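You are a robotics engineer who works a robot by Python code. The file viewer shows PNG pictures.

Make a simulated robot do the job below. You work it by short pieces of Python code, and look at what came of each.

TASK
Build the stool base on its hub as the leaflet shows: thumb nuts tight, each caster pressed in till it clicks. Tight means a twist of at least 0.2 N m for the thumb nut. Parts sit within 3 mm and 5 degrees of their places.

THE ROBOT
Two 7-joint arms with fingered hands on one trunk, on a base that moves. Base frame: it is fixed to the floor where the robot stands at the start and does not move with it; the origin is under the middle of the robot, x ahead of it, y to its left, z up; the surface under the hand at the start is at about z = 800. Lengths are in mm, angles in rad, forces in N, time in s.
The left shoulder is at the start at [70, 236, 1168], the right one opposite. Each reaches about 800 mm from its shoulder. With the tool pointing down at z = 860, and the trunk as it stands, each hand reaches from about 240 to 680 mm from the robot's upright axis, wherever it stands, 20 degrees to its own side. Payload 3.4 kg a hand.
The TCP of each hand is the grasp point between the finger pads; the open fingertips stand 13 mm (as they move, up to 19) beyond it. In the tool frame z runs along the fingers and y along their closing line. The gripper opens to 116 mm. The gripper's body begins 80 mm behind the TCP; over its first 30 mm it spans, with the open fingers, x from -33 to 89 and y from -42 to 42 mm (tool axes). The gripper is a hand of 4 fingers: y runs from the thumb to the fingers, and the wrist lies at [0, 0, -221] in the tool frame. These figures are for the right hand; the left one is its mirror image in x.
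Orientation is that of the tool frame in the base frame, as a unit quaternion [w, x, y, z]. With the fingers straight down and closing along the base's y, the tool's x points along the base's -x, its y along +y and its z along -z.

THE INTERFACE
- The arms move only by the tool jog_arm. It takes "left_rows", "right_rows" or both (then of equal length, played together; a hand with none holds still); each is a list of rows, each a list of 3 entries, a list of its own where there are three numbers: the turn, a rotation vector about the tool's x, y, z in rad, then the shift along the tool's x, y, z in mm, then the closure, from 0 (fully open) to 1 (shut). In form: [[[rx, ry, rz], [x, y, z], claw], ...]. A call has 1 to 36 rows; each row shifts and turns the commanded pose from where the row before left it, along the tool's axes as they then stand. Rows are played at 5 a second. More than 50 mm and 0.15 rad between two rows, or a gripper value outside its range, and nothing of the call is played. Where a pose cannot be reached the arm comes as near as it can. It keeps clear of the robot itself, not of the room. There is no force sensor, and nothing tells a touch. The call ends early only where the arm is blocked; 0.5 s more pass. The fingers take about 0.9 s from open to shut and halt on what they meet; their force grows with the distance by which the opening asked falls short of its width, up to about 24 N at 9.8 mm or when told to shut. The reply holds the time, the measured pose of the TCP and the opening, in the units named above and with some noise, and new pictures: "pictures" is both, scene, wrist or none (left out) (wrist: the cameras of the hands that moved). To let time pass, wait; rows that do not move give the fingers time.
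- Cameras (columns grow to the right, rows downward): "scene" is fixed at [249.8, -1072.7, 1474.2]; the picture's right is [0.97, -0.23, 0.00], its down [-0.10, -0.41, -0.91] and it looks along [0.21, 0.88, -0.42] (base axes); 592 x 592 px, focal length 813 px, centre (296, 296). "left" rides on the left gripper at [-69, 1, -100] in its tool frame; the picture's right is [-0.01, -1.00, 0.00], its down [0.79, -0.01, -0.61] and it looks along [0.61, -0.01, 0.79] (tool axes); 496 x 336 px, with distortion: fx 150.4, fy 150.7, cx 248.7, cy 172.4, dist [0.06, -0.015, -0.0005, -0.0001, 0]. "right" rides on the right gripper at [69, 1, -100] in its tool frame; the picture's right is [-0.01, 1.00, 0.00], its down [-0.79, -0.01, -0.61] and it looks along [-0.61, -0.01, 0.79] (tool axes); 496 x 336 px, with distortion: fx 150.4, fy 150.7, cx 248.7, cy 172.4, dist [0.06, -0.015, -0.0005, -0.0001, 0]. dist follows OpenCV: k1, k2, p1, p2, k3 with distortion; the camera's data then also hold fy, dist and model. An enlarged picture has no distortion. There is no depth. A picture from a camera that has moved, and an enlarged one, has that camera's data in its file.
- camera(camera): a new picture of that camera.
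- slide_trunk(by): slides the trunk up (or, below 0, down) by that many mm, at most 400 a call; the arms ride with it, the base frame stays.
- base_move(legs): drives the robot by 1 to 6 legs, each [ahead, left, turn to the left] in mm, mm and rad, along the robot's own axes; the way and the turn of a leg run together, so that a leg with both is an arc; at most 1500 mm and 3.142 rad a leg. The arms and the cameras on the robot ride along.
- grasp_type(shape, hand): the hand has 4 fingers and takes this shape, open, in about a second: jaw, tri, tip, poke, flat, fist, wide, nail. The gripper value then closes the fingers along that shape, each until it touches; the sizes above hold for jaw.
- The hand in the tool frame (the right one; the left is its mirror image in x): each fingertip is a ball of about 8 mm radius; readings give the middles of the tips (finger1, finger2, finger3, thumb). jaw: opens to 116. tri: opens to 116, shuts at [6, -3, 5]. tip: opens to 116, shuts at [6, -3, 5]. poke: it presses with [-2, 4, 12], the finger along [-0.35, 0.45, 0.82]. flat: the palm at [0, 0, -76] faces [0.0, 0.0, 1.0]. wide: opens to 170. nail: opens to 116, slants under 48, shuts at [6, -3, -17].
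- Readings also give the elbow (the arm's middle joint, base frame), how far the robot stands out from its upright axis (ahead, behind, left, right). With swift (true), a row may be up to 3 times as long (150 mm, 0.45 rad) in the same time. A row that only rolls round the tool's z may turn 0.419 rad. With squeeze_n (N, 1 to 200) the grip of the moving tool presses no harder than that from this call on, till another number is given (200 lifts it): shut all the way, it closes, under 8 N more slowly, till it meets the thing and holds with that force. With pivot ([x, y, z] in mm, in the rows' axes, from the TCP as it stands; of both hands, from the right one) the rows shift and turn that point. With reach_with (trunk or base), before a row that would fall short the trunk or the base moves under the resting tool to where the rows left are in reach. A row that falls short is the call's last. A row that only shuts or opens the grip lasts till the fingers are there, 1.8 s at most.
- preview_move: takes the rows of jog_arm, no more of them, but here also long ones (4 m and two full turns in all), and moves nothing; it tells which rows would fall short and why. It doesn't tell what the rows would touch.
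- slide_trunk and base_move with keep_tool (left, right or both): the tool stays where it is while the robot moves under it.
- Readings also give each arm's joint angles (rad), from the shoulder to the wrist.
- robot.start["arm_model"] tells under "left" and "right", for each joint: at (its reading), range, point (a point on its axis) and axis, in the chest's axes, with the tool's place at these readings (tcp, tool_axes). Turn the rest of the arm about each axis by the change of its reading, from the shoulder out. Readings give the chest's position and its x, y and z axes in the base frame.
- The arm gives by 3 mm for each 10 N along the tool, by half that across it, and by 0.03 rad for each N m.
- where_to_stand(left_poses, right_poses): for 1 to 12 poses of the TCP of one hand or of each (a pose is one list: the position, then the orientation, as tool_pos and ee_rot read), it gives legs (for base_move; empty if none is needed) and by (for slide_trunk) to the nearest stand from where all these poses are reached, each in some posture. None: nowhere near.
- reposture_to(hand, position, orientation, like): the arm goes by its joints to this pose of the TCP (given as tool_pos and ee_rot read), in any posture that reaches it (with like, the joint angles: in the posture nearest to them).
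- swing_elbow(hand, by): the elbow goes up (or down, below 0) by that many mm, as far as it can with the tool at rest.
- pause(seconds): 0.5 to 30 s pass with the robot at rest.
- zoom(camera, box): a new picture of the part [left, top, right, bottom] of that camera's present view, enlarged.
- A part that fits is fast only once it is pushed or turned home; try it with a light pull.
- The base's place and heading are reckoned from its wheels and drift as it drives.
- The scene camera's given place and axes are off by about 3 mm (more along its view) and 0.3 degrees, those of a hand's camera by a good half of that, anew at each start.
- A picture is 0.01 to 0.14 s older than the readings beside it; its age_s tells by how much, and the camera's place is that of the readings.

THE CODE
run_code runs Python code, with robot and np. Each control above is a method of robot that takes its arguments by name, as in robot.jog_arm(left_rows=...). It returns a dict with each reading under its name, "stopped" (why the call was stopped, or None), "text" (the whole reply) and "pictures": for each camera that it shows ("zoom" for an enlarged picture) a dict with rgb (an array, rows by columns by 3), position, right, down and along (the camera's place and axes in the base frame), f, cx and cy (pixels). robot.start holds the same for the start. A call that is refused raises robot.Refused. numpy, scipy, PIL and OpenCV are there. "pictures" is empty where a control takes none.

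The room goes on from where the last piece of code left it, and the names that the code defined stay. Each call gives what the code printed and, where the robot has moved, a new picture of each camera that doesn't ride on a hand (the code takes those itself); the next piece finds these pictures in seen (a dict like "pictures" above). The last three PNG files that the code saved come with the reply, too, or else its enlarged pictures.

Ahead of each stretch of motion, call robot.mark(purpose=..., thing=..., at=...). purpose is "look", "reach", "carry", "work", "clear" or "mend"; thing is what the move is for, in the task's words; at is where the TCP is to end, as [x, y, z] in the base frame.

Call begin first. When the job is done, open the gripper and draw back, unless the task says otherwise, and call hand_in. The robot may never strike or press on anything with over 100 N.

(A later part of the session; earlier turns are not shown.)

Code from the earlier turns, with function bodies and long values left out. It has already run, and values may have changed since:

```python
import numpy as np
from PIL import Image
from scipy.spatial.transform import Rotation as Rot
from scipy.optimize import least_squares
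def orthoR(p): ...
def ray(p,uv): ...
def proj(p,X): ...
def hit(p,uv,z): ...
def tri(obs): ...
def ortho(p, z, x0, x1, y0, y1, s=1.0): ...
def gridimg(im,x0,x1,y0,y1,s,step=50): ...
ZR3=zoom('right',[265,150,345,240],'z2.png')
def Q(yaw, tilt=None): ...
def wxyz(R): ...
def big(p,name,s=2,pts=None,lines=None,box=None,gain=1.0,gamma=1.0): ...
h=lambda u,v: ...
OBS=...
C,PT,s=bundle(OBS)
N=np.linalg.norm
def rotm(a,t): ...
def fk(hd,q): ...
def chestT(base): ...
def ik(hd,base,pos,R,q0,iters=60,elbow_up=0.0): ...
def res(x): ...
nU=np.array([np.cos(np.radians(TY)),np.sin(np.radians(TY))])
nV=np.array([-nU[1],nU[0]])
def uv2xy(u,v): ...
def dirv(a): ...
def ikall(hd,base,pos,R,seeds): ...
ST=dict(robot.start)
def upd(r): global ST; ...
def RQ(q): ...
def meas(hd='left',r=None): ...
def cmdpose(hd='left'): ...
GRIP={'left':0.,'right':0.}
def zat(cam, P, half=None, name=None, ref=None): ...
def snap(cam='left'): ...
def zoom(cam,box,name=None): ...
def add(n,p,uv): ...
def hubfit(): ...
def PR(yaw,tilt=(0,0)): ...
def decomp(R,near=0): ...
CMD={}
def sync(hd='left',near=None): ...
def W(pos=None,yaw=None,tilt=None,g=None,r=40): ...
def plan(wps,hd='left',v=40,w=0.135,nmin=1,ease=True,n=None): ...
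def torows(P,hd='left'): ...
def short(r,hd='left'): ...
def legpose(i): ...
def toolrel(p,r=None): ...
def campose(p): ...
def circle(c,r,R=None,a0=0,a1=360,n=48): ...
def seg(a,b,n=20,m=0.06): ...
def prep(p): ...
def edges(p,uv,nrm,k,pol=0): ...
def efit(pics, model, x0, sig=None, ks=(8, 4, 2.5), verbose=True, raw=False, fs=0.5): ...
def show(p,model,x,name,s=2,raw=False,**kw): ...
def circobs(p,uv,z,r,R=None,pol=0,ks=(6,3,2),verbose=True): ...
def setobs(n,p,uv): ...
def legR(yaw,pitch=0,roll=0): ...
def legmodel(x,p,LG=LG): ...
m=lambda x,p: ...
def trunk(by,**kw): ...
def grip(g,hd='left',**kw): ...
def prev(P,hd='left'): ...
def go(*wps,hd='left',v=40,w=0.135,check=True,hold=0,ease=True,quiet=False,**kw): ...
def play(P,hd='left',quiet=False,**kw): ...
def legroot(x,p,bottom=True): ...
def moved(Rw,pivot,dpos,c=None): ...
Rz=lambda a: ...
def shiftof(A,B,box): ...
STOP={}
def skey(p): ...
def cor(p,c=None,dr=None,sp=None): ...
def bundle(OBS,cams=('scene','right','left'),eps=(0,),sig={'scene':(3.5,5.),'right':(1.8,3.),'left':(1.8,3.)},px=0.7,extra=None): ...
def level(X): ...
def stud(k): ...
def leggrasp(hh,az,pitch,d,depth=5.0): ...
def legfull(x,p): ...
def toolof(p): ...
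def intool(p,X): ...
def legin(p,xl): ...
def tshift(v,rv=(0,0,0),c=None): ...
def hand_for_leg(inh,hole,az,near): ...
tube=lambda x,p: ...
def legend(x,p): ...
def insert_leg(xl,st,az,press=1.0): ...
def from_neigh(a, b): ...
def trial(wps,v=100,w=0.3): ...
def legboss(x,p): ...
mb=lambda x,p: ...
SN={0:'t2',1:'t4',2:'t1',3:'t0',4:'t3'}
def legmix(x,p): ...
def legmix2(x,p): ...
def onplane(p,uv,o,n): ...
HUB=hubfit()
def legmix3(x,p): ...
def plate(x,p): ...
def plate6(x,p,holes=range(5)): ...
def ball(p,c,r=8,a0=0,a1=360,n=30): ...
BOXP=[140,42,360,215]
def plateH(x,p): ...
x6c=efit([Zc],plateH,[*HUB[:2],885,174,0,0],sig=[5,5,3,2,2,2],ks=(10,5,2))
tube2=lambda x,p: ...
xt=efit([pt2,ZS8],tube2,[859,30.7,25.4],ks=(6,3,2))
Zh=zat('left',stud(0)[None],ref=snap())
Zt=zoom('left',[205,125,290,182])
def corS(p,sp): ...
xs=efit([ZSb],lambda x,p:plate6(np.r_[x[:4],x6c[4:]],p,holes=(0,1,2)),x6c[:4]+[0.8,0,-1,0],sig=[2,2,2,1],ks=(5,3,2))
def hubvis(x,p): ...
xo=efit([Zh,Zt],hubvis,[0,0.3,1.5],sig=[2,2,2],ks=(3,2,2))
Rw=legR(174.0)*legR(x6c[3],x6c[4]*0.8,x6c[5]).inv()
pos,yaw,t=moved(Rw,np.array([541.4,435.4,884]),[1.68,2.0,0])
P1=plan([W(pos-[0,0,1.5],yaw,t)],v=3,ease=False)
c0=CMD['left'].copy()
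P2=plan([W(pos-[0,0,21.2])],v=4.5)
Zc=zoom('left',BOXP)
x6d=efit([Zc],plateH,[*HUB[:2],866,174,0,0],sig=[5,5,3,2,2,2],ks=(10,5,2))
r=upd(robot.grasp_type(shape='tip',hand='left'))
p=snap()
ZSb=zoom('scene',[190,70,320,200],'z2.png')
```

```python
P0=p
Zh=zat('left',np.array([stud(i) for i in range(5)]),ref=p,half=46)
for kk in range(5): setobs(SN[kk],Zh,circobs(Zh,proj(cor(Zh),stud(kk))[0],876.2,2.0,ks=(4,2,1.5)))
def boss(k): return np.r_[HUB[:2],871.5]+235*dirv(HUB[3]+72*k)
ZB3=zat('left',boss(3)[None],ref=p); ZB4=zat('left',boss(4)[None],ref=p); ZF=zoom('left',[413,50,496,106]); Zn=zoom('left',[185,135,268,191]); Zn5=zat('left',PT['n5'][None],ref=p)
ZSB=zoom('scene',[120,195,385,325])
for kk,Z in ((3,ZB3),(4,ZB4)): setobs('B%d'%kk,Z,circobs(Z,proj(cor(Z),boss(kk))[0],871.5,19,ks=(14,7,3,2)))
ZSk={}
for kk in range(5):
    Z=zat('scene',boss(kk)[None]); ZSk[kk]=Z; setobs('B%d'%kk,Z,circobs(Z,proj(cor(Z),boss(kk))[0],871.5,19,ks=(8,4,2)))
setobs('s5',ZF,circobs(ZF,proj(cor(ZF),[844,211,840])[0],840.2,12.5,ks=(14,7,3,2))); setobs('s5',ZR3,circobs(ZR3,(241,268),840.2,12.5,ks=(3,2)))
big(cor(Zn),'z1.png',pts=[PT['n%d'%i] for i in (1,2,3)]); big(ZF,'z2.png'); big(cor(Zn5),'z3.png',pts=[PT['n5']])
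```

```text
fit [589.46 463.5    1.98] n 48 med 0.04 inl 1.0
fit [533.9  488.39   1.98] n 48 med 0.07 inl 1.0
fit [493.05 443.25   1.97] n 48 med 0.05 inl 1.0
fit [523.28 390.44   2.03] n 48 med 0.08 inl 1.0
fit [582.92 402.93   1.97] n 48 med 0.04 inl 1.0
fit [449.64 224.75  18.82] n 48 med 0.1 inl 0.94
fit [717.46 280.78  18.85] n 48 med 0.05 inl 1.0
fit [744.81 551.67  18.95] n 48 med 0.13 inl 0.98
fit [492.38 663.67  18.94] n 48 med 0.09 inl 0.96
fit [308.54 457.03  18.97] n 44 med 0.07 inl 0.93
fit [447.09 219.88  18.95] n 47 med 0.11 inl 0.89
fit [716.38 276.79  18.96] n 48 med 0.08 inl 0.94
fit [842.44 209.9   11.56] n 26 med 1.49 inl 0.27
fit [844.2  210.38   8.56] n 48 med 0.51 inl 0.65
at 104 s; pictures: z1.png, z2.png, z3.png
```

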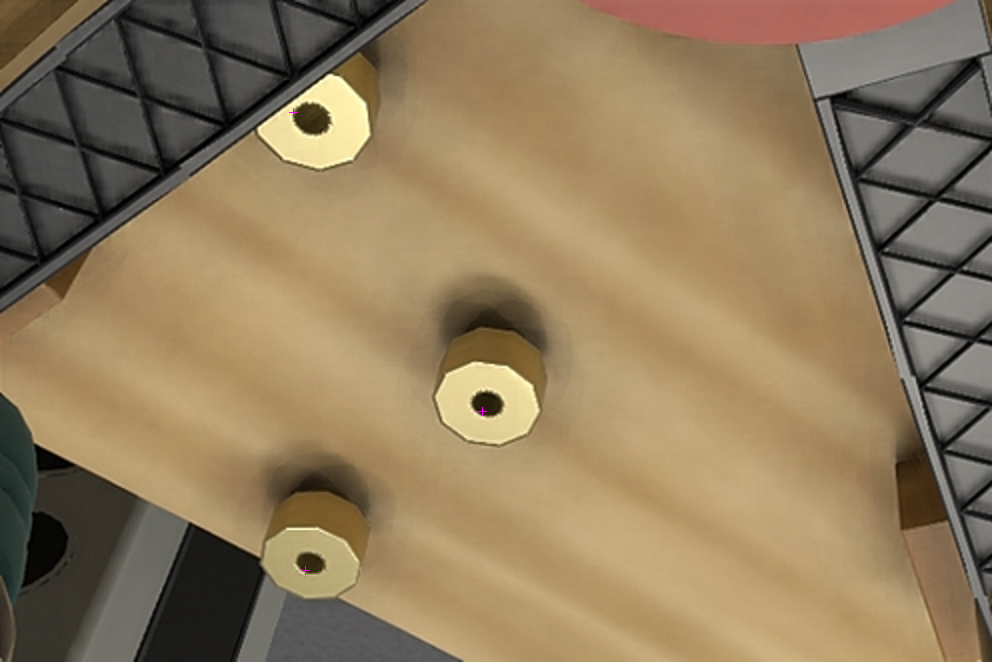

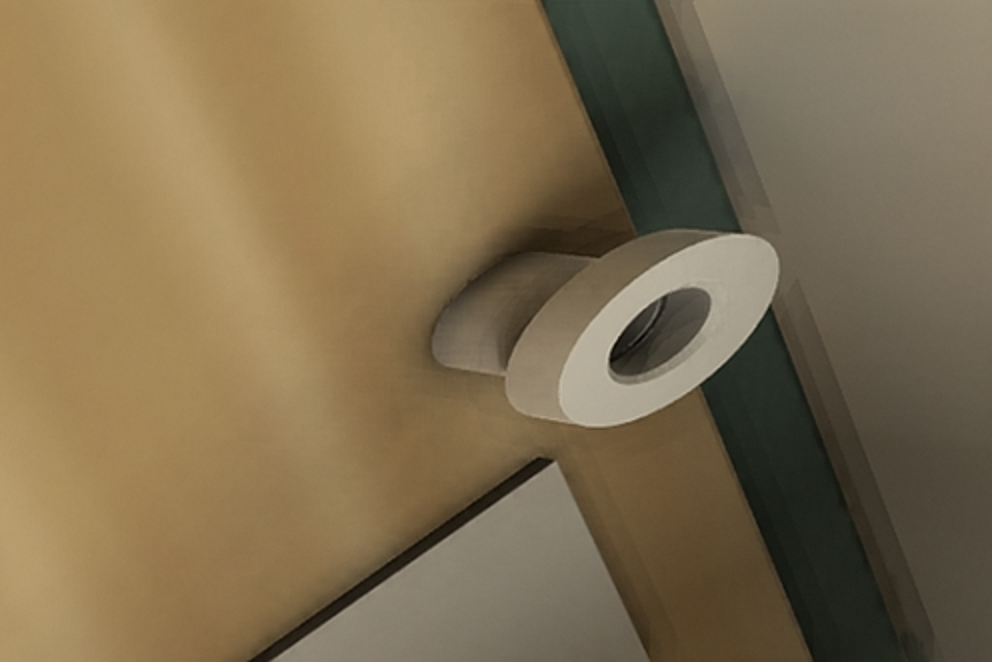

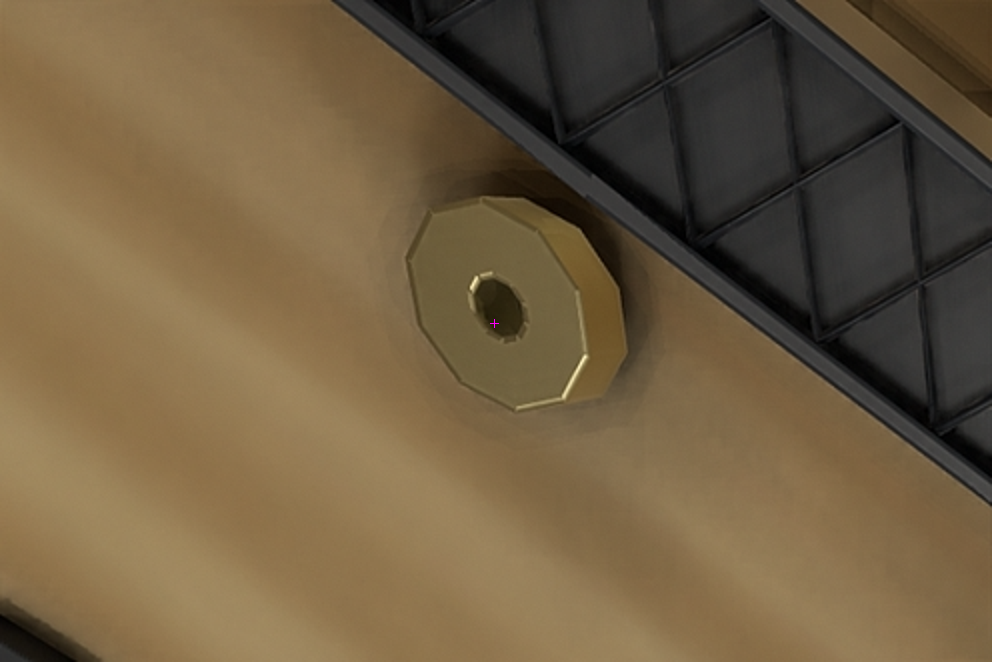

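```python
OBS['s5']=[]; setobs('s5',ZR3,(241,268)); setobs('s5',ZF,circobs(ZF,h(664,331),840.2,12.5,ks=(4,3,2)))
setobs('n1',Zn,h(311,563)); setobs('n2',Zn,h(487,403)); setobs('n5',Zn5,h(498,306))
def level(X):
    r=[]
    for grp,sg in ((('t0','t1','t2','t3','t4'),.15),(('n1','n2','n3','n4','n5'),.3),(('s1','s2','s3','s4','s5'),.2),(('p0','p1','p2','p3'),.2),(('l1h','l4h'),.2),(('l1B','l4B'),.2),(('l2h','l3h','l5h'),.2),(('w1','w2','w3','w4','w5'),.3),(('B0','B1','B2','B3','B4'),.3)):
        z=np.array([X[k][2] for k in grp if k in X]); r+=list((z-z.mean())/sg)
    T5=np.array([X[k] for k in ('t2','t4','t1','t0','t3')]); zc=T5[:,0]+1j*T5[:,1]; F=np.fft.fft(zc)/5
    r+=[f(F[i])/0.05 for i in (2,3,4) for f in (np.real,np.imag)]
    return np.array(r)
s=bundle(OBS,extra=level); HUB=hubfit()
for k in ('B3','B4','s5','n1','n2','n4','n5','s1','s2','s3','s4'): print(k,PT[k])
n3=hit(cor(Zn),h(312,118),834.8); print('n3',n3)
for uv in ((540,0),(810,660),(655,0),(905,640),(556,461)):
    X=hit(cor(ZF),h(*uv),814.8 if uv[0] not in (655,905) else 797); print(uv,X,X[:2]@nU,X[:2]@nV)
n=PT['n2']
go(W([n[0]+25,n[1]+10,930],100,g=0.6,r=40),W([n[0]+1,n[1]+1,885],110,(0,0),g=0.66),v=40,hold=1)
print(ST['left_fingertips'])
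p=snap(); big(cor(p),'l.png',pts=[PT['n%d'%i] for i in range(1,6)])
ZSb=zoom('scene',[135,195,255,315],'z2.png')
```

```text
fit [849.4  211.27  12.5 ] n 48 med 0.07 inl 0.98
rms 0.55 max 3.56
scene [ 0.46 -0.41  1.6   4.31  1.6  -3.01] +- [2.23 1.61 1.96 0.75 1.53 1.29]
right [-0.13  0.64  1.29 -2.43 -0.58  2.93] +- [1.08 1.22 1.29 2.08 1.56 1.78]
left [ 0.52  1.85  0.05 -1.11 -2.13 -1.98] +- [0.33 0.87 1.07 1.27 1.15 1.14]
drift {0: array([ -3.38,   1.9 , -17.56])}
hub [543.17 437.42  51.97  29.98] [ 0.01 -0.    0.05  0.01 -0.05 -0.05  0.01  0.01 -0.02  0.03] [876.49 876.52 876.47 876.47 876.48]
B3 [447.52 222.33 870.59]
B4 [717.21 279.46 870.62]
s5 [848.55 211.04 840.41]
n1 [313.44 343.02 834.63]
n2 [381.58 348.63 834.59]
n4 [313.79 521.39 834.51]
n5 [466.57 585.45 834.35]
s1 [424.93   1.43 840.4 ]
s2 [528.99  88.15 840.49]
s3 [537.71  39.09 840.48]
s4 [ 488.39 -322.8   840.46]
n3 [407.28 421.8  834.8 ]
(540, 0) [856.12 256.66 814.8 ] 892.0154749208676 55.93965301230361
(810, 660) [887.74 105.62 814.8 ] 888.5744536972829 -98.3310786120991
(655, 0) [883.24 233.02 797.  ] 913.066924470252 26.770471035324107
(905, 640) [916.3   79.13 797.  ] 910.3913203585588 -130.60615145134938
(556, 461) [855.24 176.23 814.8 ] 872.9216995948924 -22.20152144411
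t 106.4 pos [381.7, 346.9, 886.9] w 39.7 q [0.679, 1.745, -1.911, 2.278, -2.546, 0.648, 2.108] elbow [397.4, 512.3, 1363.3] stopped None
[[-19.1, 27.5, 3.9], [19.2, 26.6, 4.8], [18.8, -27.0, 3.5], [-19.2, -27.0, 4.9]]
at 106 s; pictures: scene, l.png, z2.png
```

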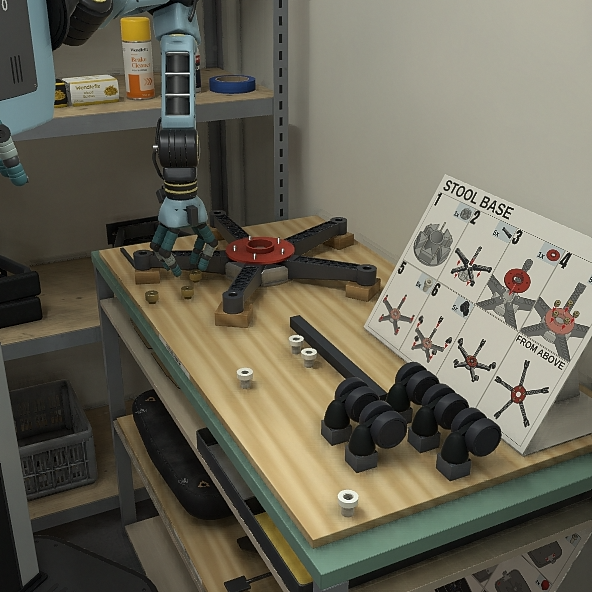

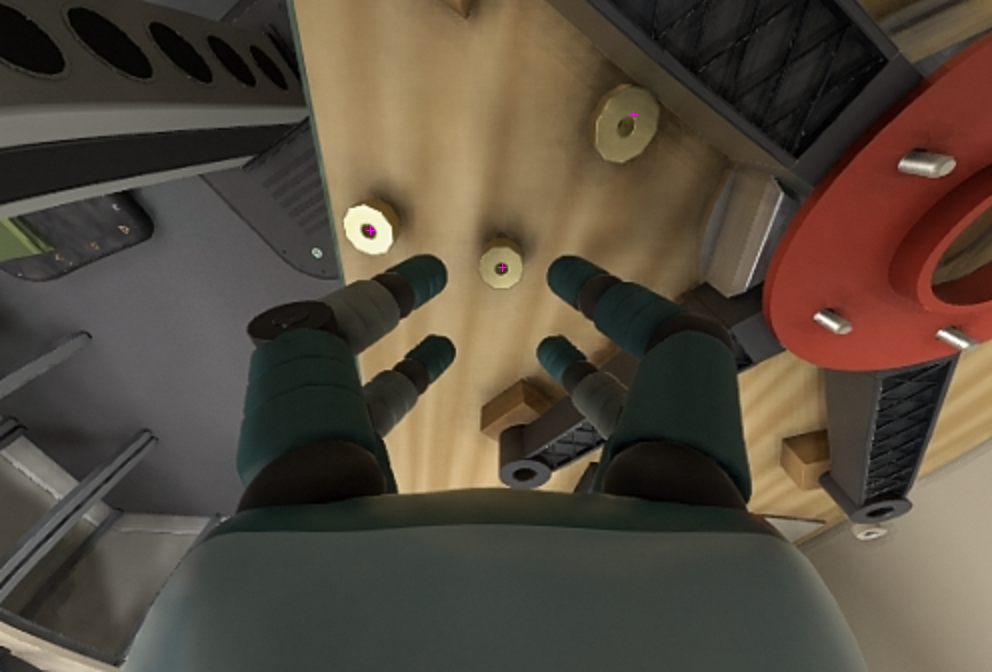

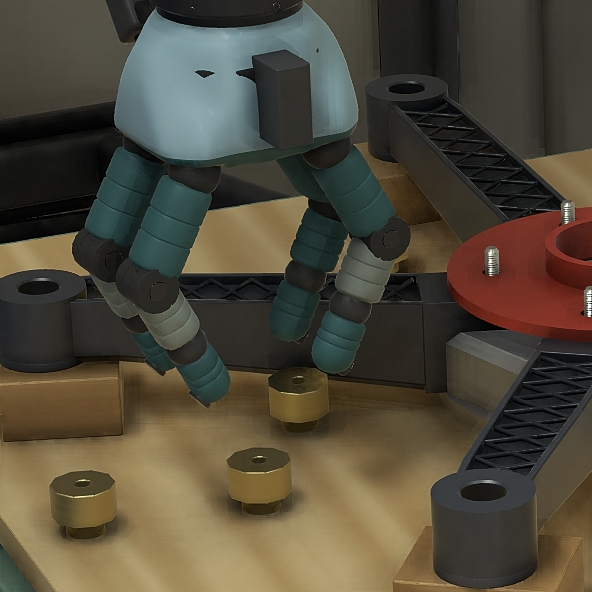

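```python
RN=12.15
def nutmodel(x,p,hole=True,sides=range(10)):
    R=legR(*x[3:6]) if len(x)>4 else legR(x[3]); V=[R.apply(RN*dirv(36*i+18))+x[:3] for i in range(11)]   # yaw = normal of a flat
    Ls=[seg(V[i],V[i+1],7,0.15) for i in sides]
    return Ls
def fitnut(Z,c,yaws=(0,9,18,27),sides=range(10),zs=0.3,tilt=None):
    best=None
    for y in yaws:
        m=lambda x,p:nutmodel(x,p,sides=sides)
        x0=[*c,y] if tilt is None else [*c,y,0,0]
        x=efit([Z],m,x0,sig=[5,5,zs,30]+([] if tilt is None else [tilt,tilt]),ks=(9,5,3,2),verbose=False)
        sc=[]
        for Ln in m(x,Z):
            uv=proj(cor(Z),Ln); d=np.gradient(uv,axis=0); d/=N(d,axis=1,keepdims=True); t,ok,b=edges(Z,uv,np.c_[d[:,1],-d[:,0]],1.5); sc+=list(b*(np.abs(t)<0.8))
        if best is None or np.mean(sc)>best[0]: best=(np.mean(sc),x)
    x=best[1]; x[3]=x[3]; print('nut',x,'score %.1f'%best[0]); return x
Za=zat('left',PT['n2'][None],ref=p); xn=fitnut(Za,PT['n2']); show(Za,nutmodel,xn,'z1.png'); print(intool(Za,xn[:3]),decomp(toolof(Za)[1],100))
Zb=zat('left',n3[None],ref=p); Z1=zat('left',PT['n1'][None],ref=p); x1=fitnut(Z1,PT['n1'])
x3=fitnut(Zb,n3,tilt=4); show(Zb,nutmodel,x3,'z2.png')
```

```text
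nut [381.67 346.76 832.94  39.74] score 18.0
[-0.1  -1.88 55.21] (np.float64(109.95228784471396), array([-0.1 ,  0.35]))
nut [312.18 340.92 832.4   14.79] score 31.0
nut [405.85 420.97 840.29  29.41   0.68   3.79] score 14.6
at 106 s; pictures: z1.png, z2.png
```

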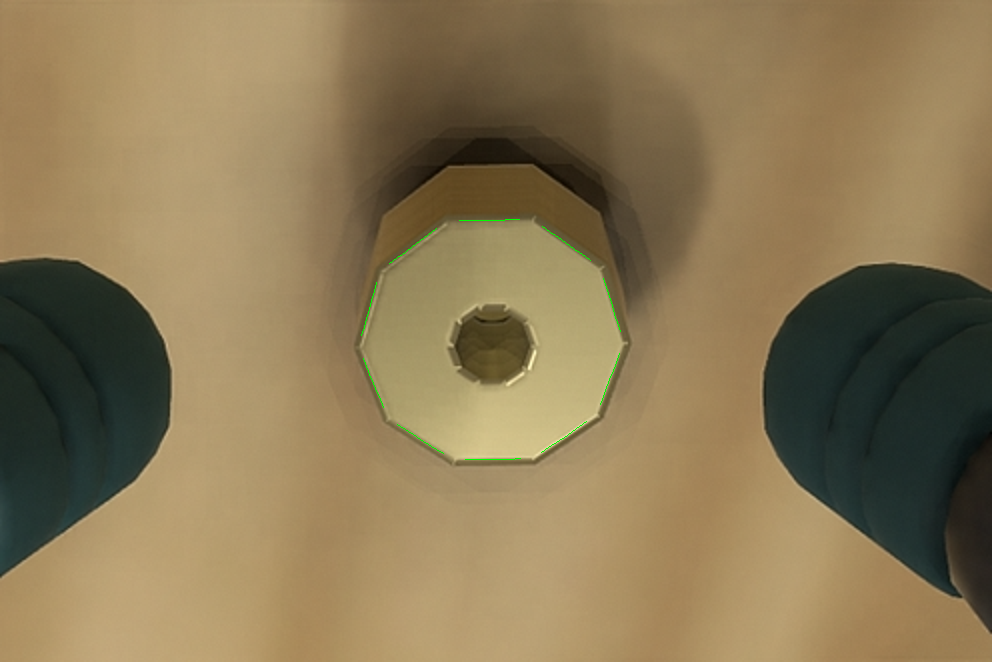

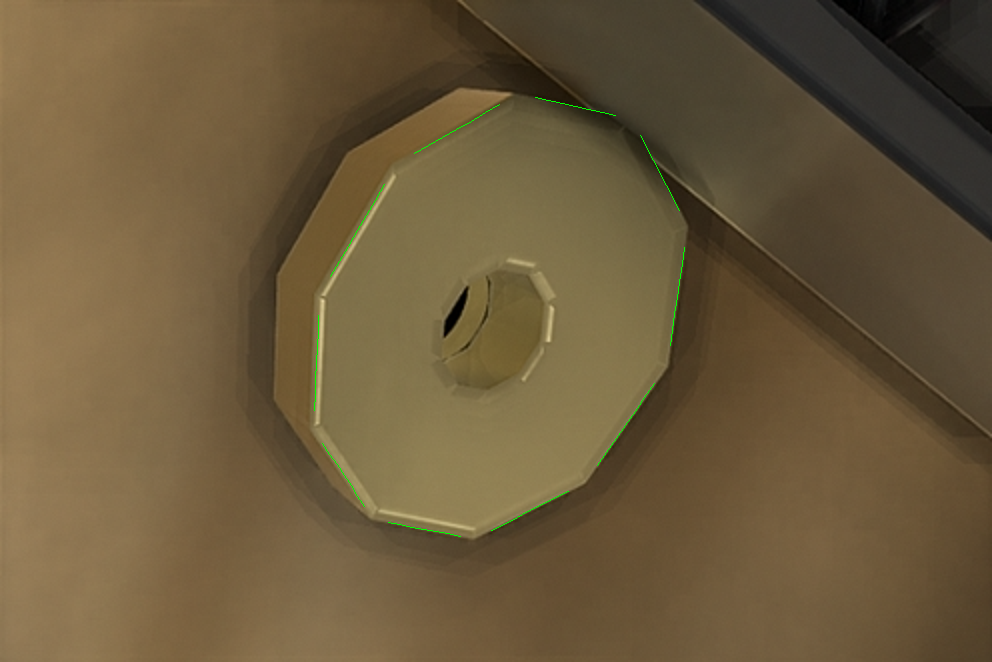

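```python
def cmd_for(p,target_world,tool_pt,yaw,tilt=(0,0)):
    # command that brings tool point tool_pt to target_world (as seen from picture p's stop)
    a,R=toolof(p); off=CMD['left'][:3]-a
    return np.asarray(target_world)-PR(yaw,tilt).apply(tool_pt)+off
nz=hit(cor(Za),proj(cor(Za),xn[:3])[0],835.0); print(nz)
PIN=np.array([-19.,0.3,0.])
robot.mark(purpose='reach',thing='thumb nut',at=[394,334,835])
pos=cmd_for(Za,nz,PIN,129.7)
go(W(pos+[0,0,22],129.7,r=12),W(pos),v=22,hold=1)
Zc=zoom('left',[195,105,305,190]); big(Zc,'z1.png')
grip(1.0)
Zd=zoom('left',[195,105,305,190]); big(Zd,'z2.png')
ZSb=zoom('scene',[145,225,245,325],'z3.png')
```

```text
[381.35 347.59 835.  ]
t 107.9 pos [395.2, 334.6, 832.7] w 39.6 q [0.682, 1.531, -1.944, 2.07, -2.574, 0.604, 2.541] elbow [424.3, 487.1, 1319.1] stopped None
t 109.6 pos [395.4, 334.6, 832.4] w 19.8 q [0.682, 1.529, -1.944, 2.068, -2.574, 0.604, 2.541] elbow [422.9, 486.5, 1317.4] stopped None
[[-19.2, 21.8, 4.1], [18.8, 13.2, 4.0], [19.4, -9.6, 3.9], [-18.3, -19.2, 4.4]]
at 110 s; pictures: scene, z1.png, z2.png, z3.png
```

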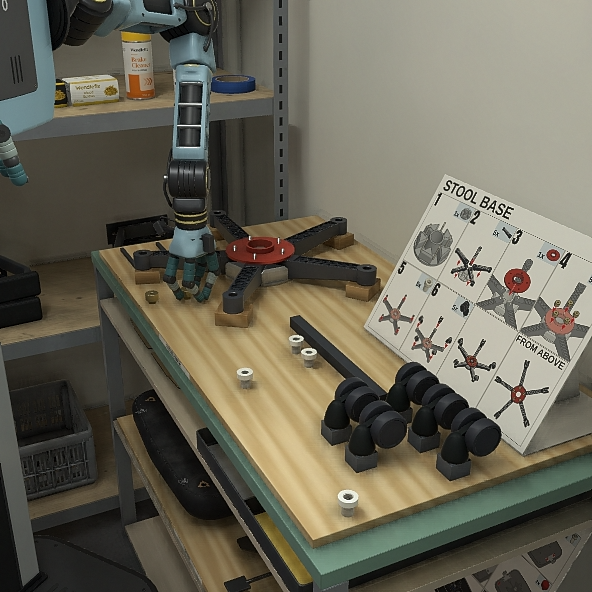

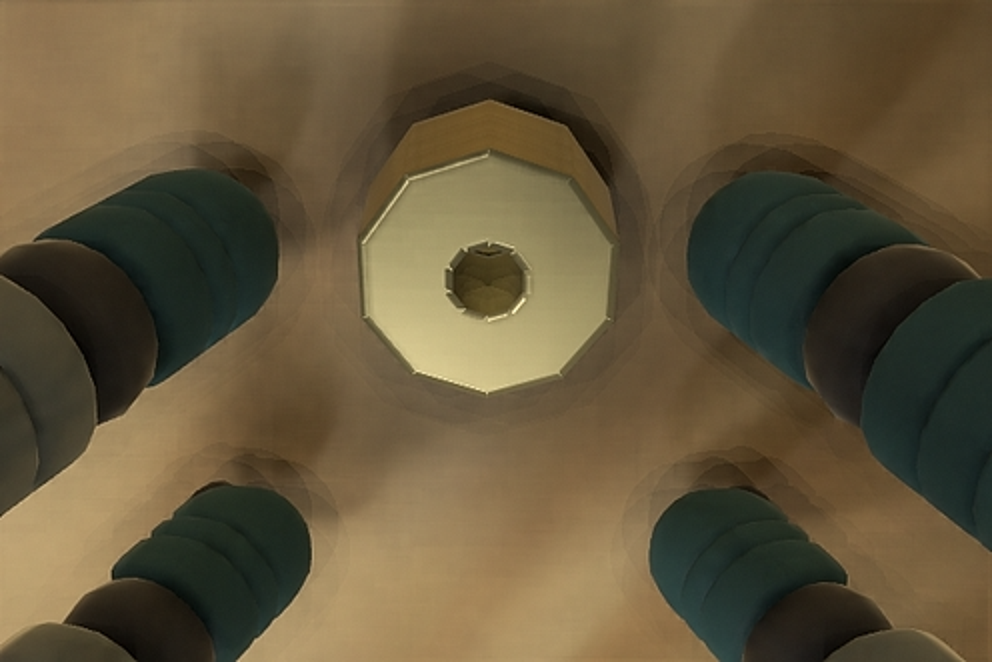

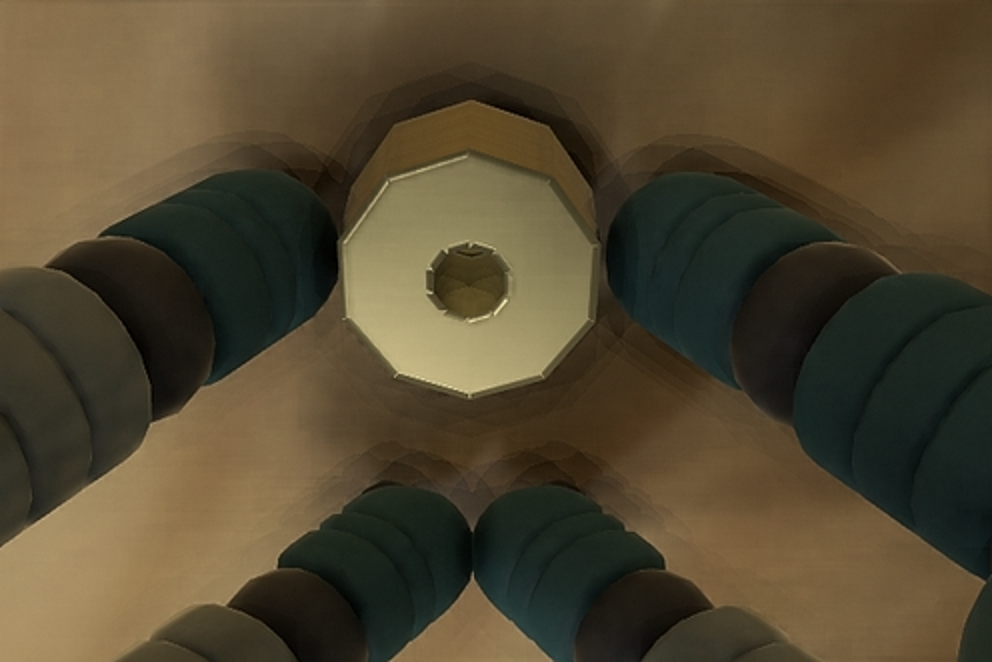

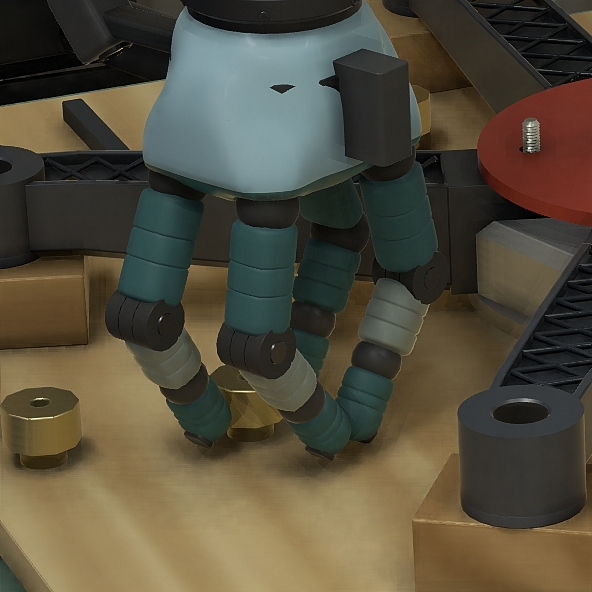

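```python
r=upd(robot.pause(seconds=0.5)); print(short(r),r['left_fingertips'])
Zd=zoom('left',[195,105,305,190]); big(Zd,'z2.png',gamma=0.6)
```

```text
t 111.0 pos [395.4, 334.6, 832.3] w 14.9 q [0.682, 1.529, -1.944, 2.068, -2.576, 0.604, 2.541] elbow [422.9, 486.5, 1317.4] stopped None [[-18.4, 18.4, 3.7], [19.4, 4.0, 4.4], [19.2, -5.3, 3.8], [-19.2, -15.5, 3.0]]
at 111 s; pictures: scene, z2.png
```

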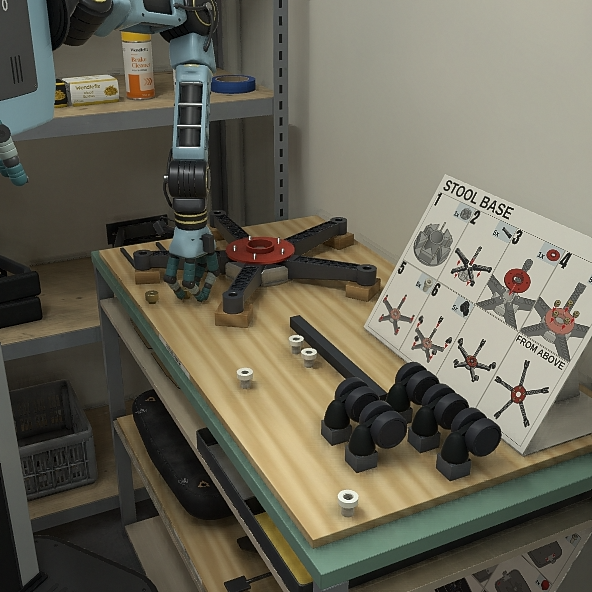

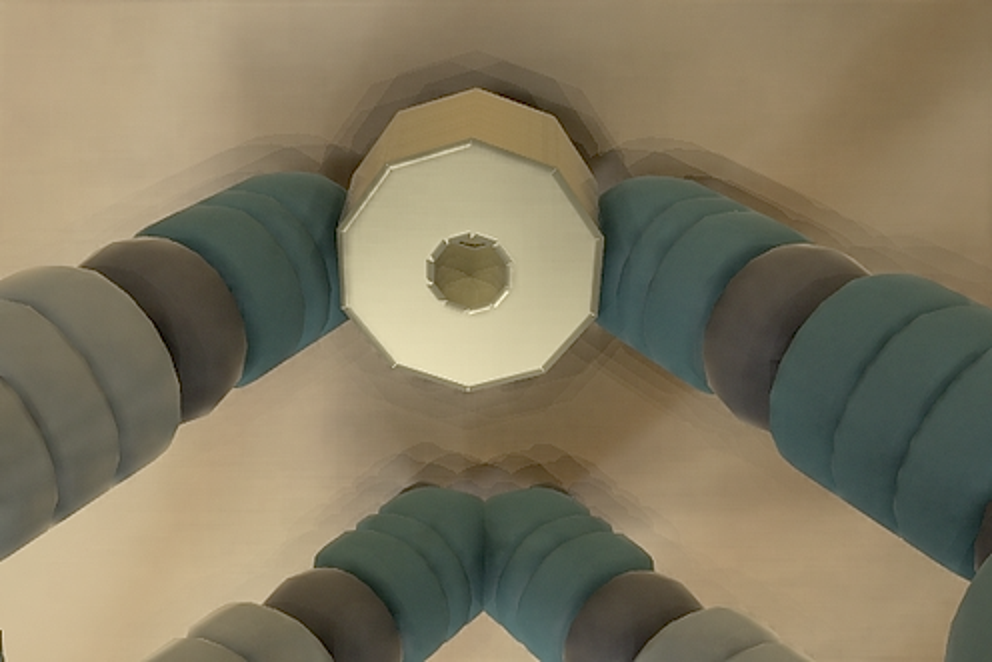

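```python
def stud(k): return np.r_[HUB[:2],876.5]+52*dirv(HUB[3]+72*k)
def nutr(x,p,sides=range(10)):
    V=[x[4]*dirv(x[3]+36*i+18)+x[:3] for i in range(11)]
    return [seg(V[i],V[i+1],7,0.15) for i in sides]+[circle(x[:3],x[5],n=20)]
c=hit(cor(Zd),h(470,273),835.0); print(intool(Zd,c))
inn=intool(Zd,c); k=3
robot.mark(purpose='carry',thing='thumb nut',at=[float(a) for a in stud(k)+[12,-15,20]])
pos=stud(k)+[0,0,26]-PR(129.7).apply(inn)+[1.3,1.0,-1.5]
c=CMD['left']
go(W([c[0],c[1],915],r=30),W(pos+[0,0,16],r=12),W(pos),v=34,hold=1)
print(ST['left_fingertips'])
p=snap(); big(cor(p),'l.png',pts=[stud(i) for i in range(5)])
BOXN=[207,112,290,168]
Zd=zoom('left',BOXN); big(Zd,'z1.png',gamma=0.7)
BOXS=[208,195,308,295]
ZSb=zoom('scene',BOXS); big(ZSb,'z2.png',s=4,box=(150,200,420,440),gamma=0.7)
```

```text
[-20.04   1.7   -1.47]
t 113.5 pos [536.9, 375.1, 900.9] w 13.6 q [0.771, 1.735, -1.679, 1.852, -1.73, 0.677, 1.62] elbow [403.4, 507.1, 1361.8] stopped None
[[-18.4, 18.4, 3.7], [19.4, 4.0, 4.4], [19.4, -6.0, 4.0], [-19.2, -16.4, 3.5]]
at 114 s; pictures: scene, l.png, z1.png, z2.png
```

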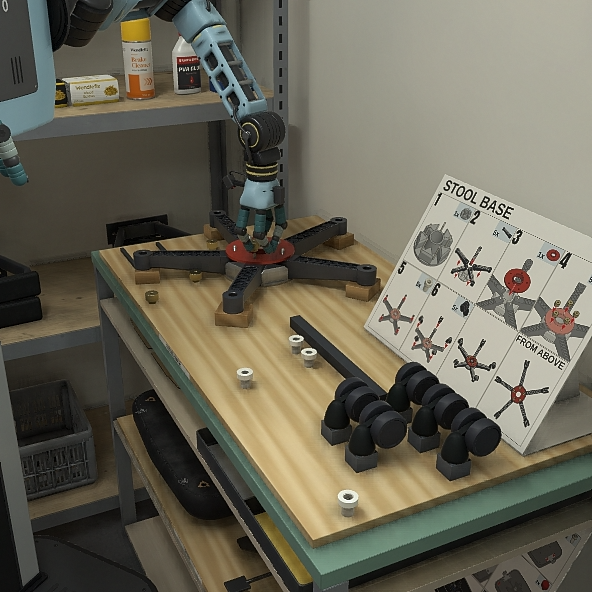

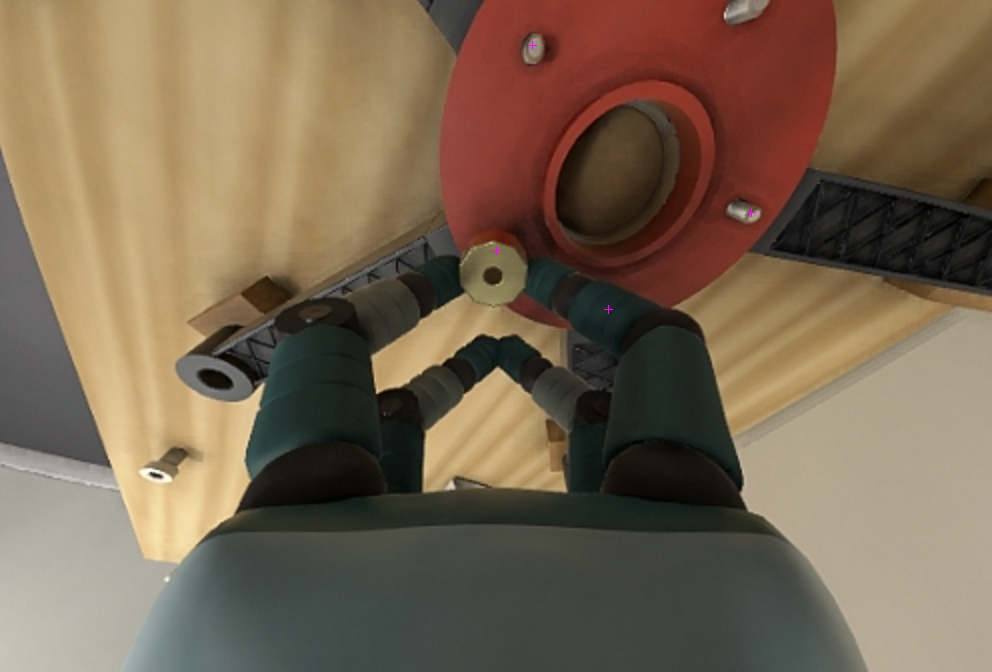

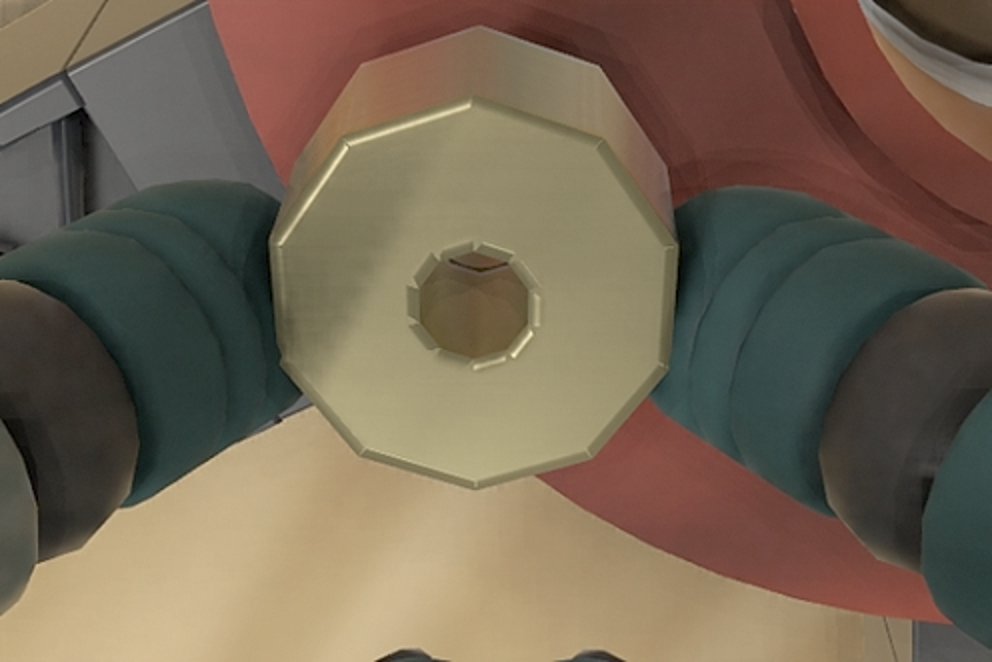

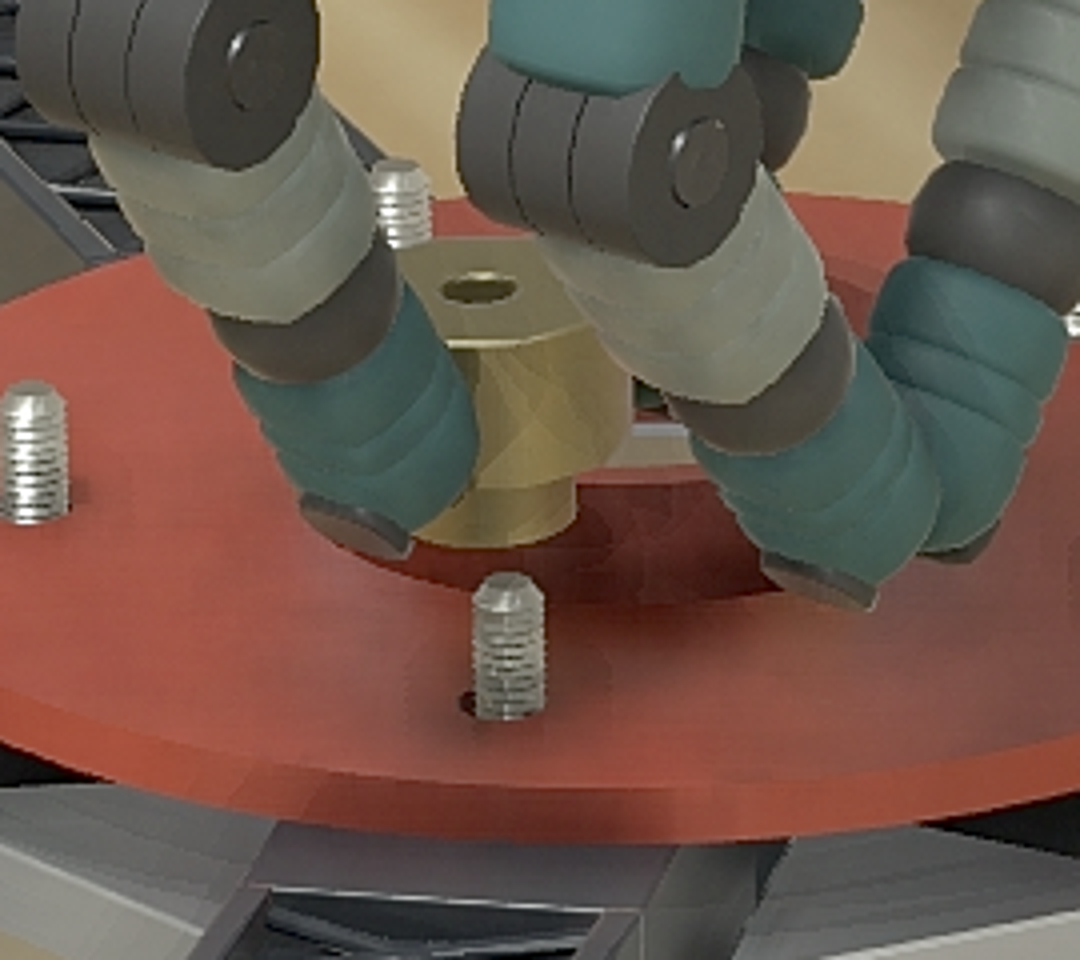

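```python
def regstop(obs):
    key=skey(obs[0][0]); ss=np.array([.8,.8,.8,1.2,1.2,1.2])
    f=lambda sp:np.concatenate([(proj(cor(p,sp=sp),X)[0]-uv)/0.5 for p,uv,X in obs]+[sp/ss])
    s=least_squares(f,np.zeros(6),loss='soft_l1',f_scale=2); STOP[key]=s.x; print('stop',s.x,'res',np.abs(s.fun[:-6]).max()*0.5)
def studobs(k,ref):
    Z=zat('left',stud(k)[None],ref=ref); c=stud(k)
    m=lambda x,p:[circle([x[0],x[1],876.5],2.0,n=24)]
    best=None
    for dx in (-1.2,0,1.2):
        for dy in (-1.2,0,1.2):
            x=efit([Z],m,[c[0]+dx,c[1]+dy],ks=(4,2),verbose=False); uv=proj(cor(Z),m(x,Z)[0]); d=np.gradient(uv,axis=0); d/=N(d,axis=1,keepdims=True)
            t,ok,b=edges(Z,uv,np.c_[d[:,1],-d[:,0]],1.5); sc=np.mean(np.minimum(b,8)*(np.abs(t)<0.5))
            if best is None or sc>best[0]: best=(sc,x)
    x=best[1]; print('stud',k,x-c[:2],'score %.1f'%best[0]); return Z,proj(cor(Z),[x[0],x[1],876.5])[0],c
ob=[studobs(k_,p) for k_ in (2,0)]
im=Image.new('RGB',(800,400))
for i,(Z,uv,c) in enumerate(ob):
    u,v=int(uv[0]),int(uv[1]); im.paste(big(cor(Z),None,s=4,box=(u-50,v-50,u+50,v+50),lines=[circle(hit(cor(Z),uv,876.5),2)]),(400*i,0))
im.save('z3.png')
regstop(ob)
X,e=tri([(cor(ZSb),(150+(479+.5)/4-.5,200+(287+.5)/4-.5)),(cor(Zd),h(473,307))]); print(X,e,stud(3))
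def nutfull(x,p,ro=12.6):
    R=Rot.from_rotvec(np.radians([x[4],x[5],0]))*legR(x[3]); T=lambda P:R.apply(P)+x[:3]
    if p['cam']=='left':
        dc=np.degrees(np.arctan2(*(cor(p)['position']-x[:3])[1::-1]))-x[3]; Ls=[]
        for i in range(10):
            a=(36*i-dc+180)%360-180; A,B=ro*dirv(36*i-18),ro*dirv(36*i+18)
            if abs(a)<62: Ls+=[T(seg(A-[0,0,13],B-[0,0,13],9,.12)),T(seg(A*.975,B*.975,5,.15))]
            else: Ls.append(T(seg(A-[0,0,.5],B-[0,0,.5],9,.12)))
        return Ls
    return [T(circle((0,0,0),3.3,n=20)),T(circle((0,0,-20),7.3,a0=225-x[3],a1=345-x[3],n=24))]
xn=efit([Zd,ZSb],lambda x,p:nutfull(x,p,x[6]),[*X,129.7+90,0,0,12.6],sig=[2,2,2,10,3,3,.5],ks=(6,3,2))
show(Zd,lambda x,p:nutfull(x,p,x[6]),xn,'z1.png',gamma=0.7); show(ZSb,lambda x,p:nutfull(x,p,x[6]),xn,'z2.png',s=5,box=(200,240,340,400),gamma=0.7,pts=[stud(3)])
print(intool(Zd,xn[:3]))
```

```text
stud 2 [1.02 0.05] score 7.7
stud 0 [2.2  0.13] score 7.7
stop [-0.62 -1.45  0.67  0.14  0.56 -1.35] res 0.24918111675827959
[520.   390.13 902.88] [0.06, 0.06] [522.01 389.92 876.5 ]
fit [520.09 389.92 902.7  220.02   0.91  -0.71  12.6 ] n 161 med 0.23 inl 0.86
[-21.73   1.73  -1.81]
at 114 s; pictures: z3.png, z1.png, z2.png
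```

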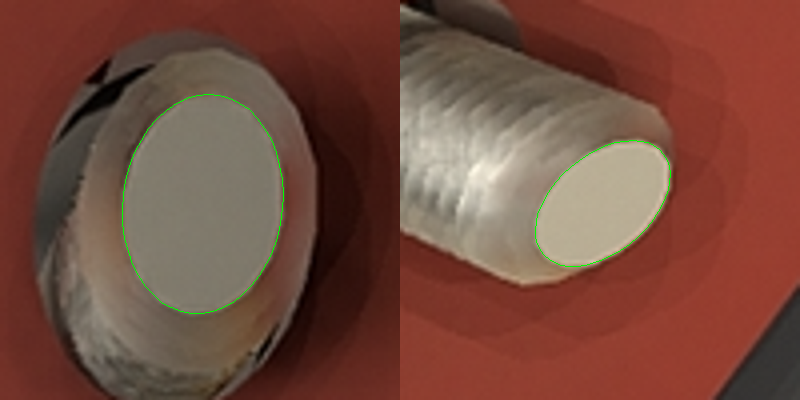

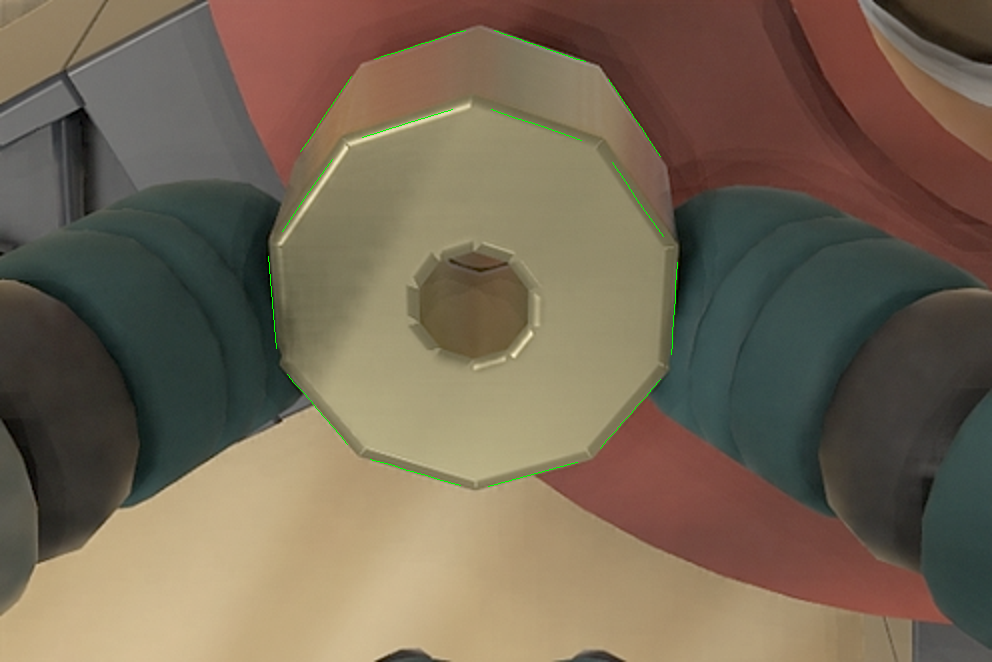

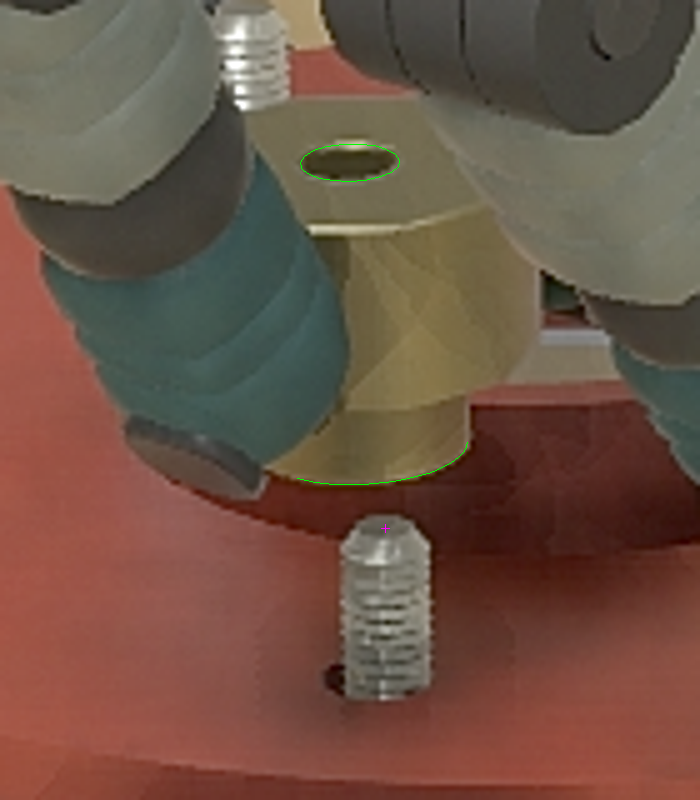

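```python
Rw=Rot.from_rotvec(np.radians([-0.65,0.5,0])); botp=np.array([520.34,390.24,882.7])
pos,yaw,t=moved(Rw,botp,[1.8,-0.5,0])
P1=plan([W(pos-[0,0,3],yaw,t)],v=4,ease=False)
c0=CMD['left'].copy(); CMD['left']=P1[-1].copy(); P2=plan([W(pos-[0,0,9.7])],v=2.5,ease=False); CMD['left']=c0
play(np.r_[P1,P2])
print(ST['left_fingertips'])
Zd=zoom('left',BOXN); big(Zd,'z1.png',gamma=0.7); ZSb=zoom('scene',BOXS); big(ZSb,'z2.png',s=4,box=(150,200,420,440),gamma=0.7)
print(campose(Zd)[0],CMD['left'])
```

```text
t 114.7 pos [538.3, 374.1, 891.5] w 13.6 q [0.763, 1.707, -1.689, 1.812, -1.703, 0.649, 1.593] elbow [404.5, 504.0, 1357.0] stopped None
[[-18.4, 18.4, 3.7], [19.4, 4.0, 4.4], [19.4, -6.0, 4.0], [-19.2, -16.4, 3.5]]
[537.82 375.58 891.63] [539.36 376.27 889.84 129.7   -0.65   0.5    1.  ]
at 115 s; pictures: scene, z1.png, z2.png
```

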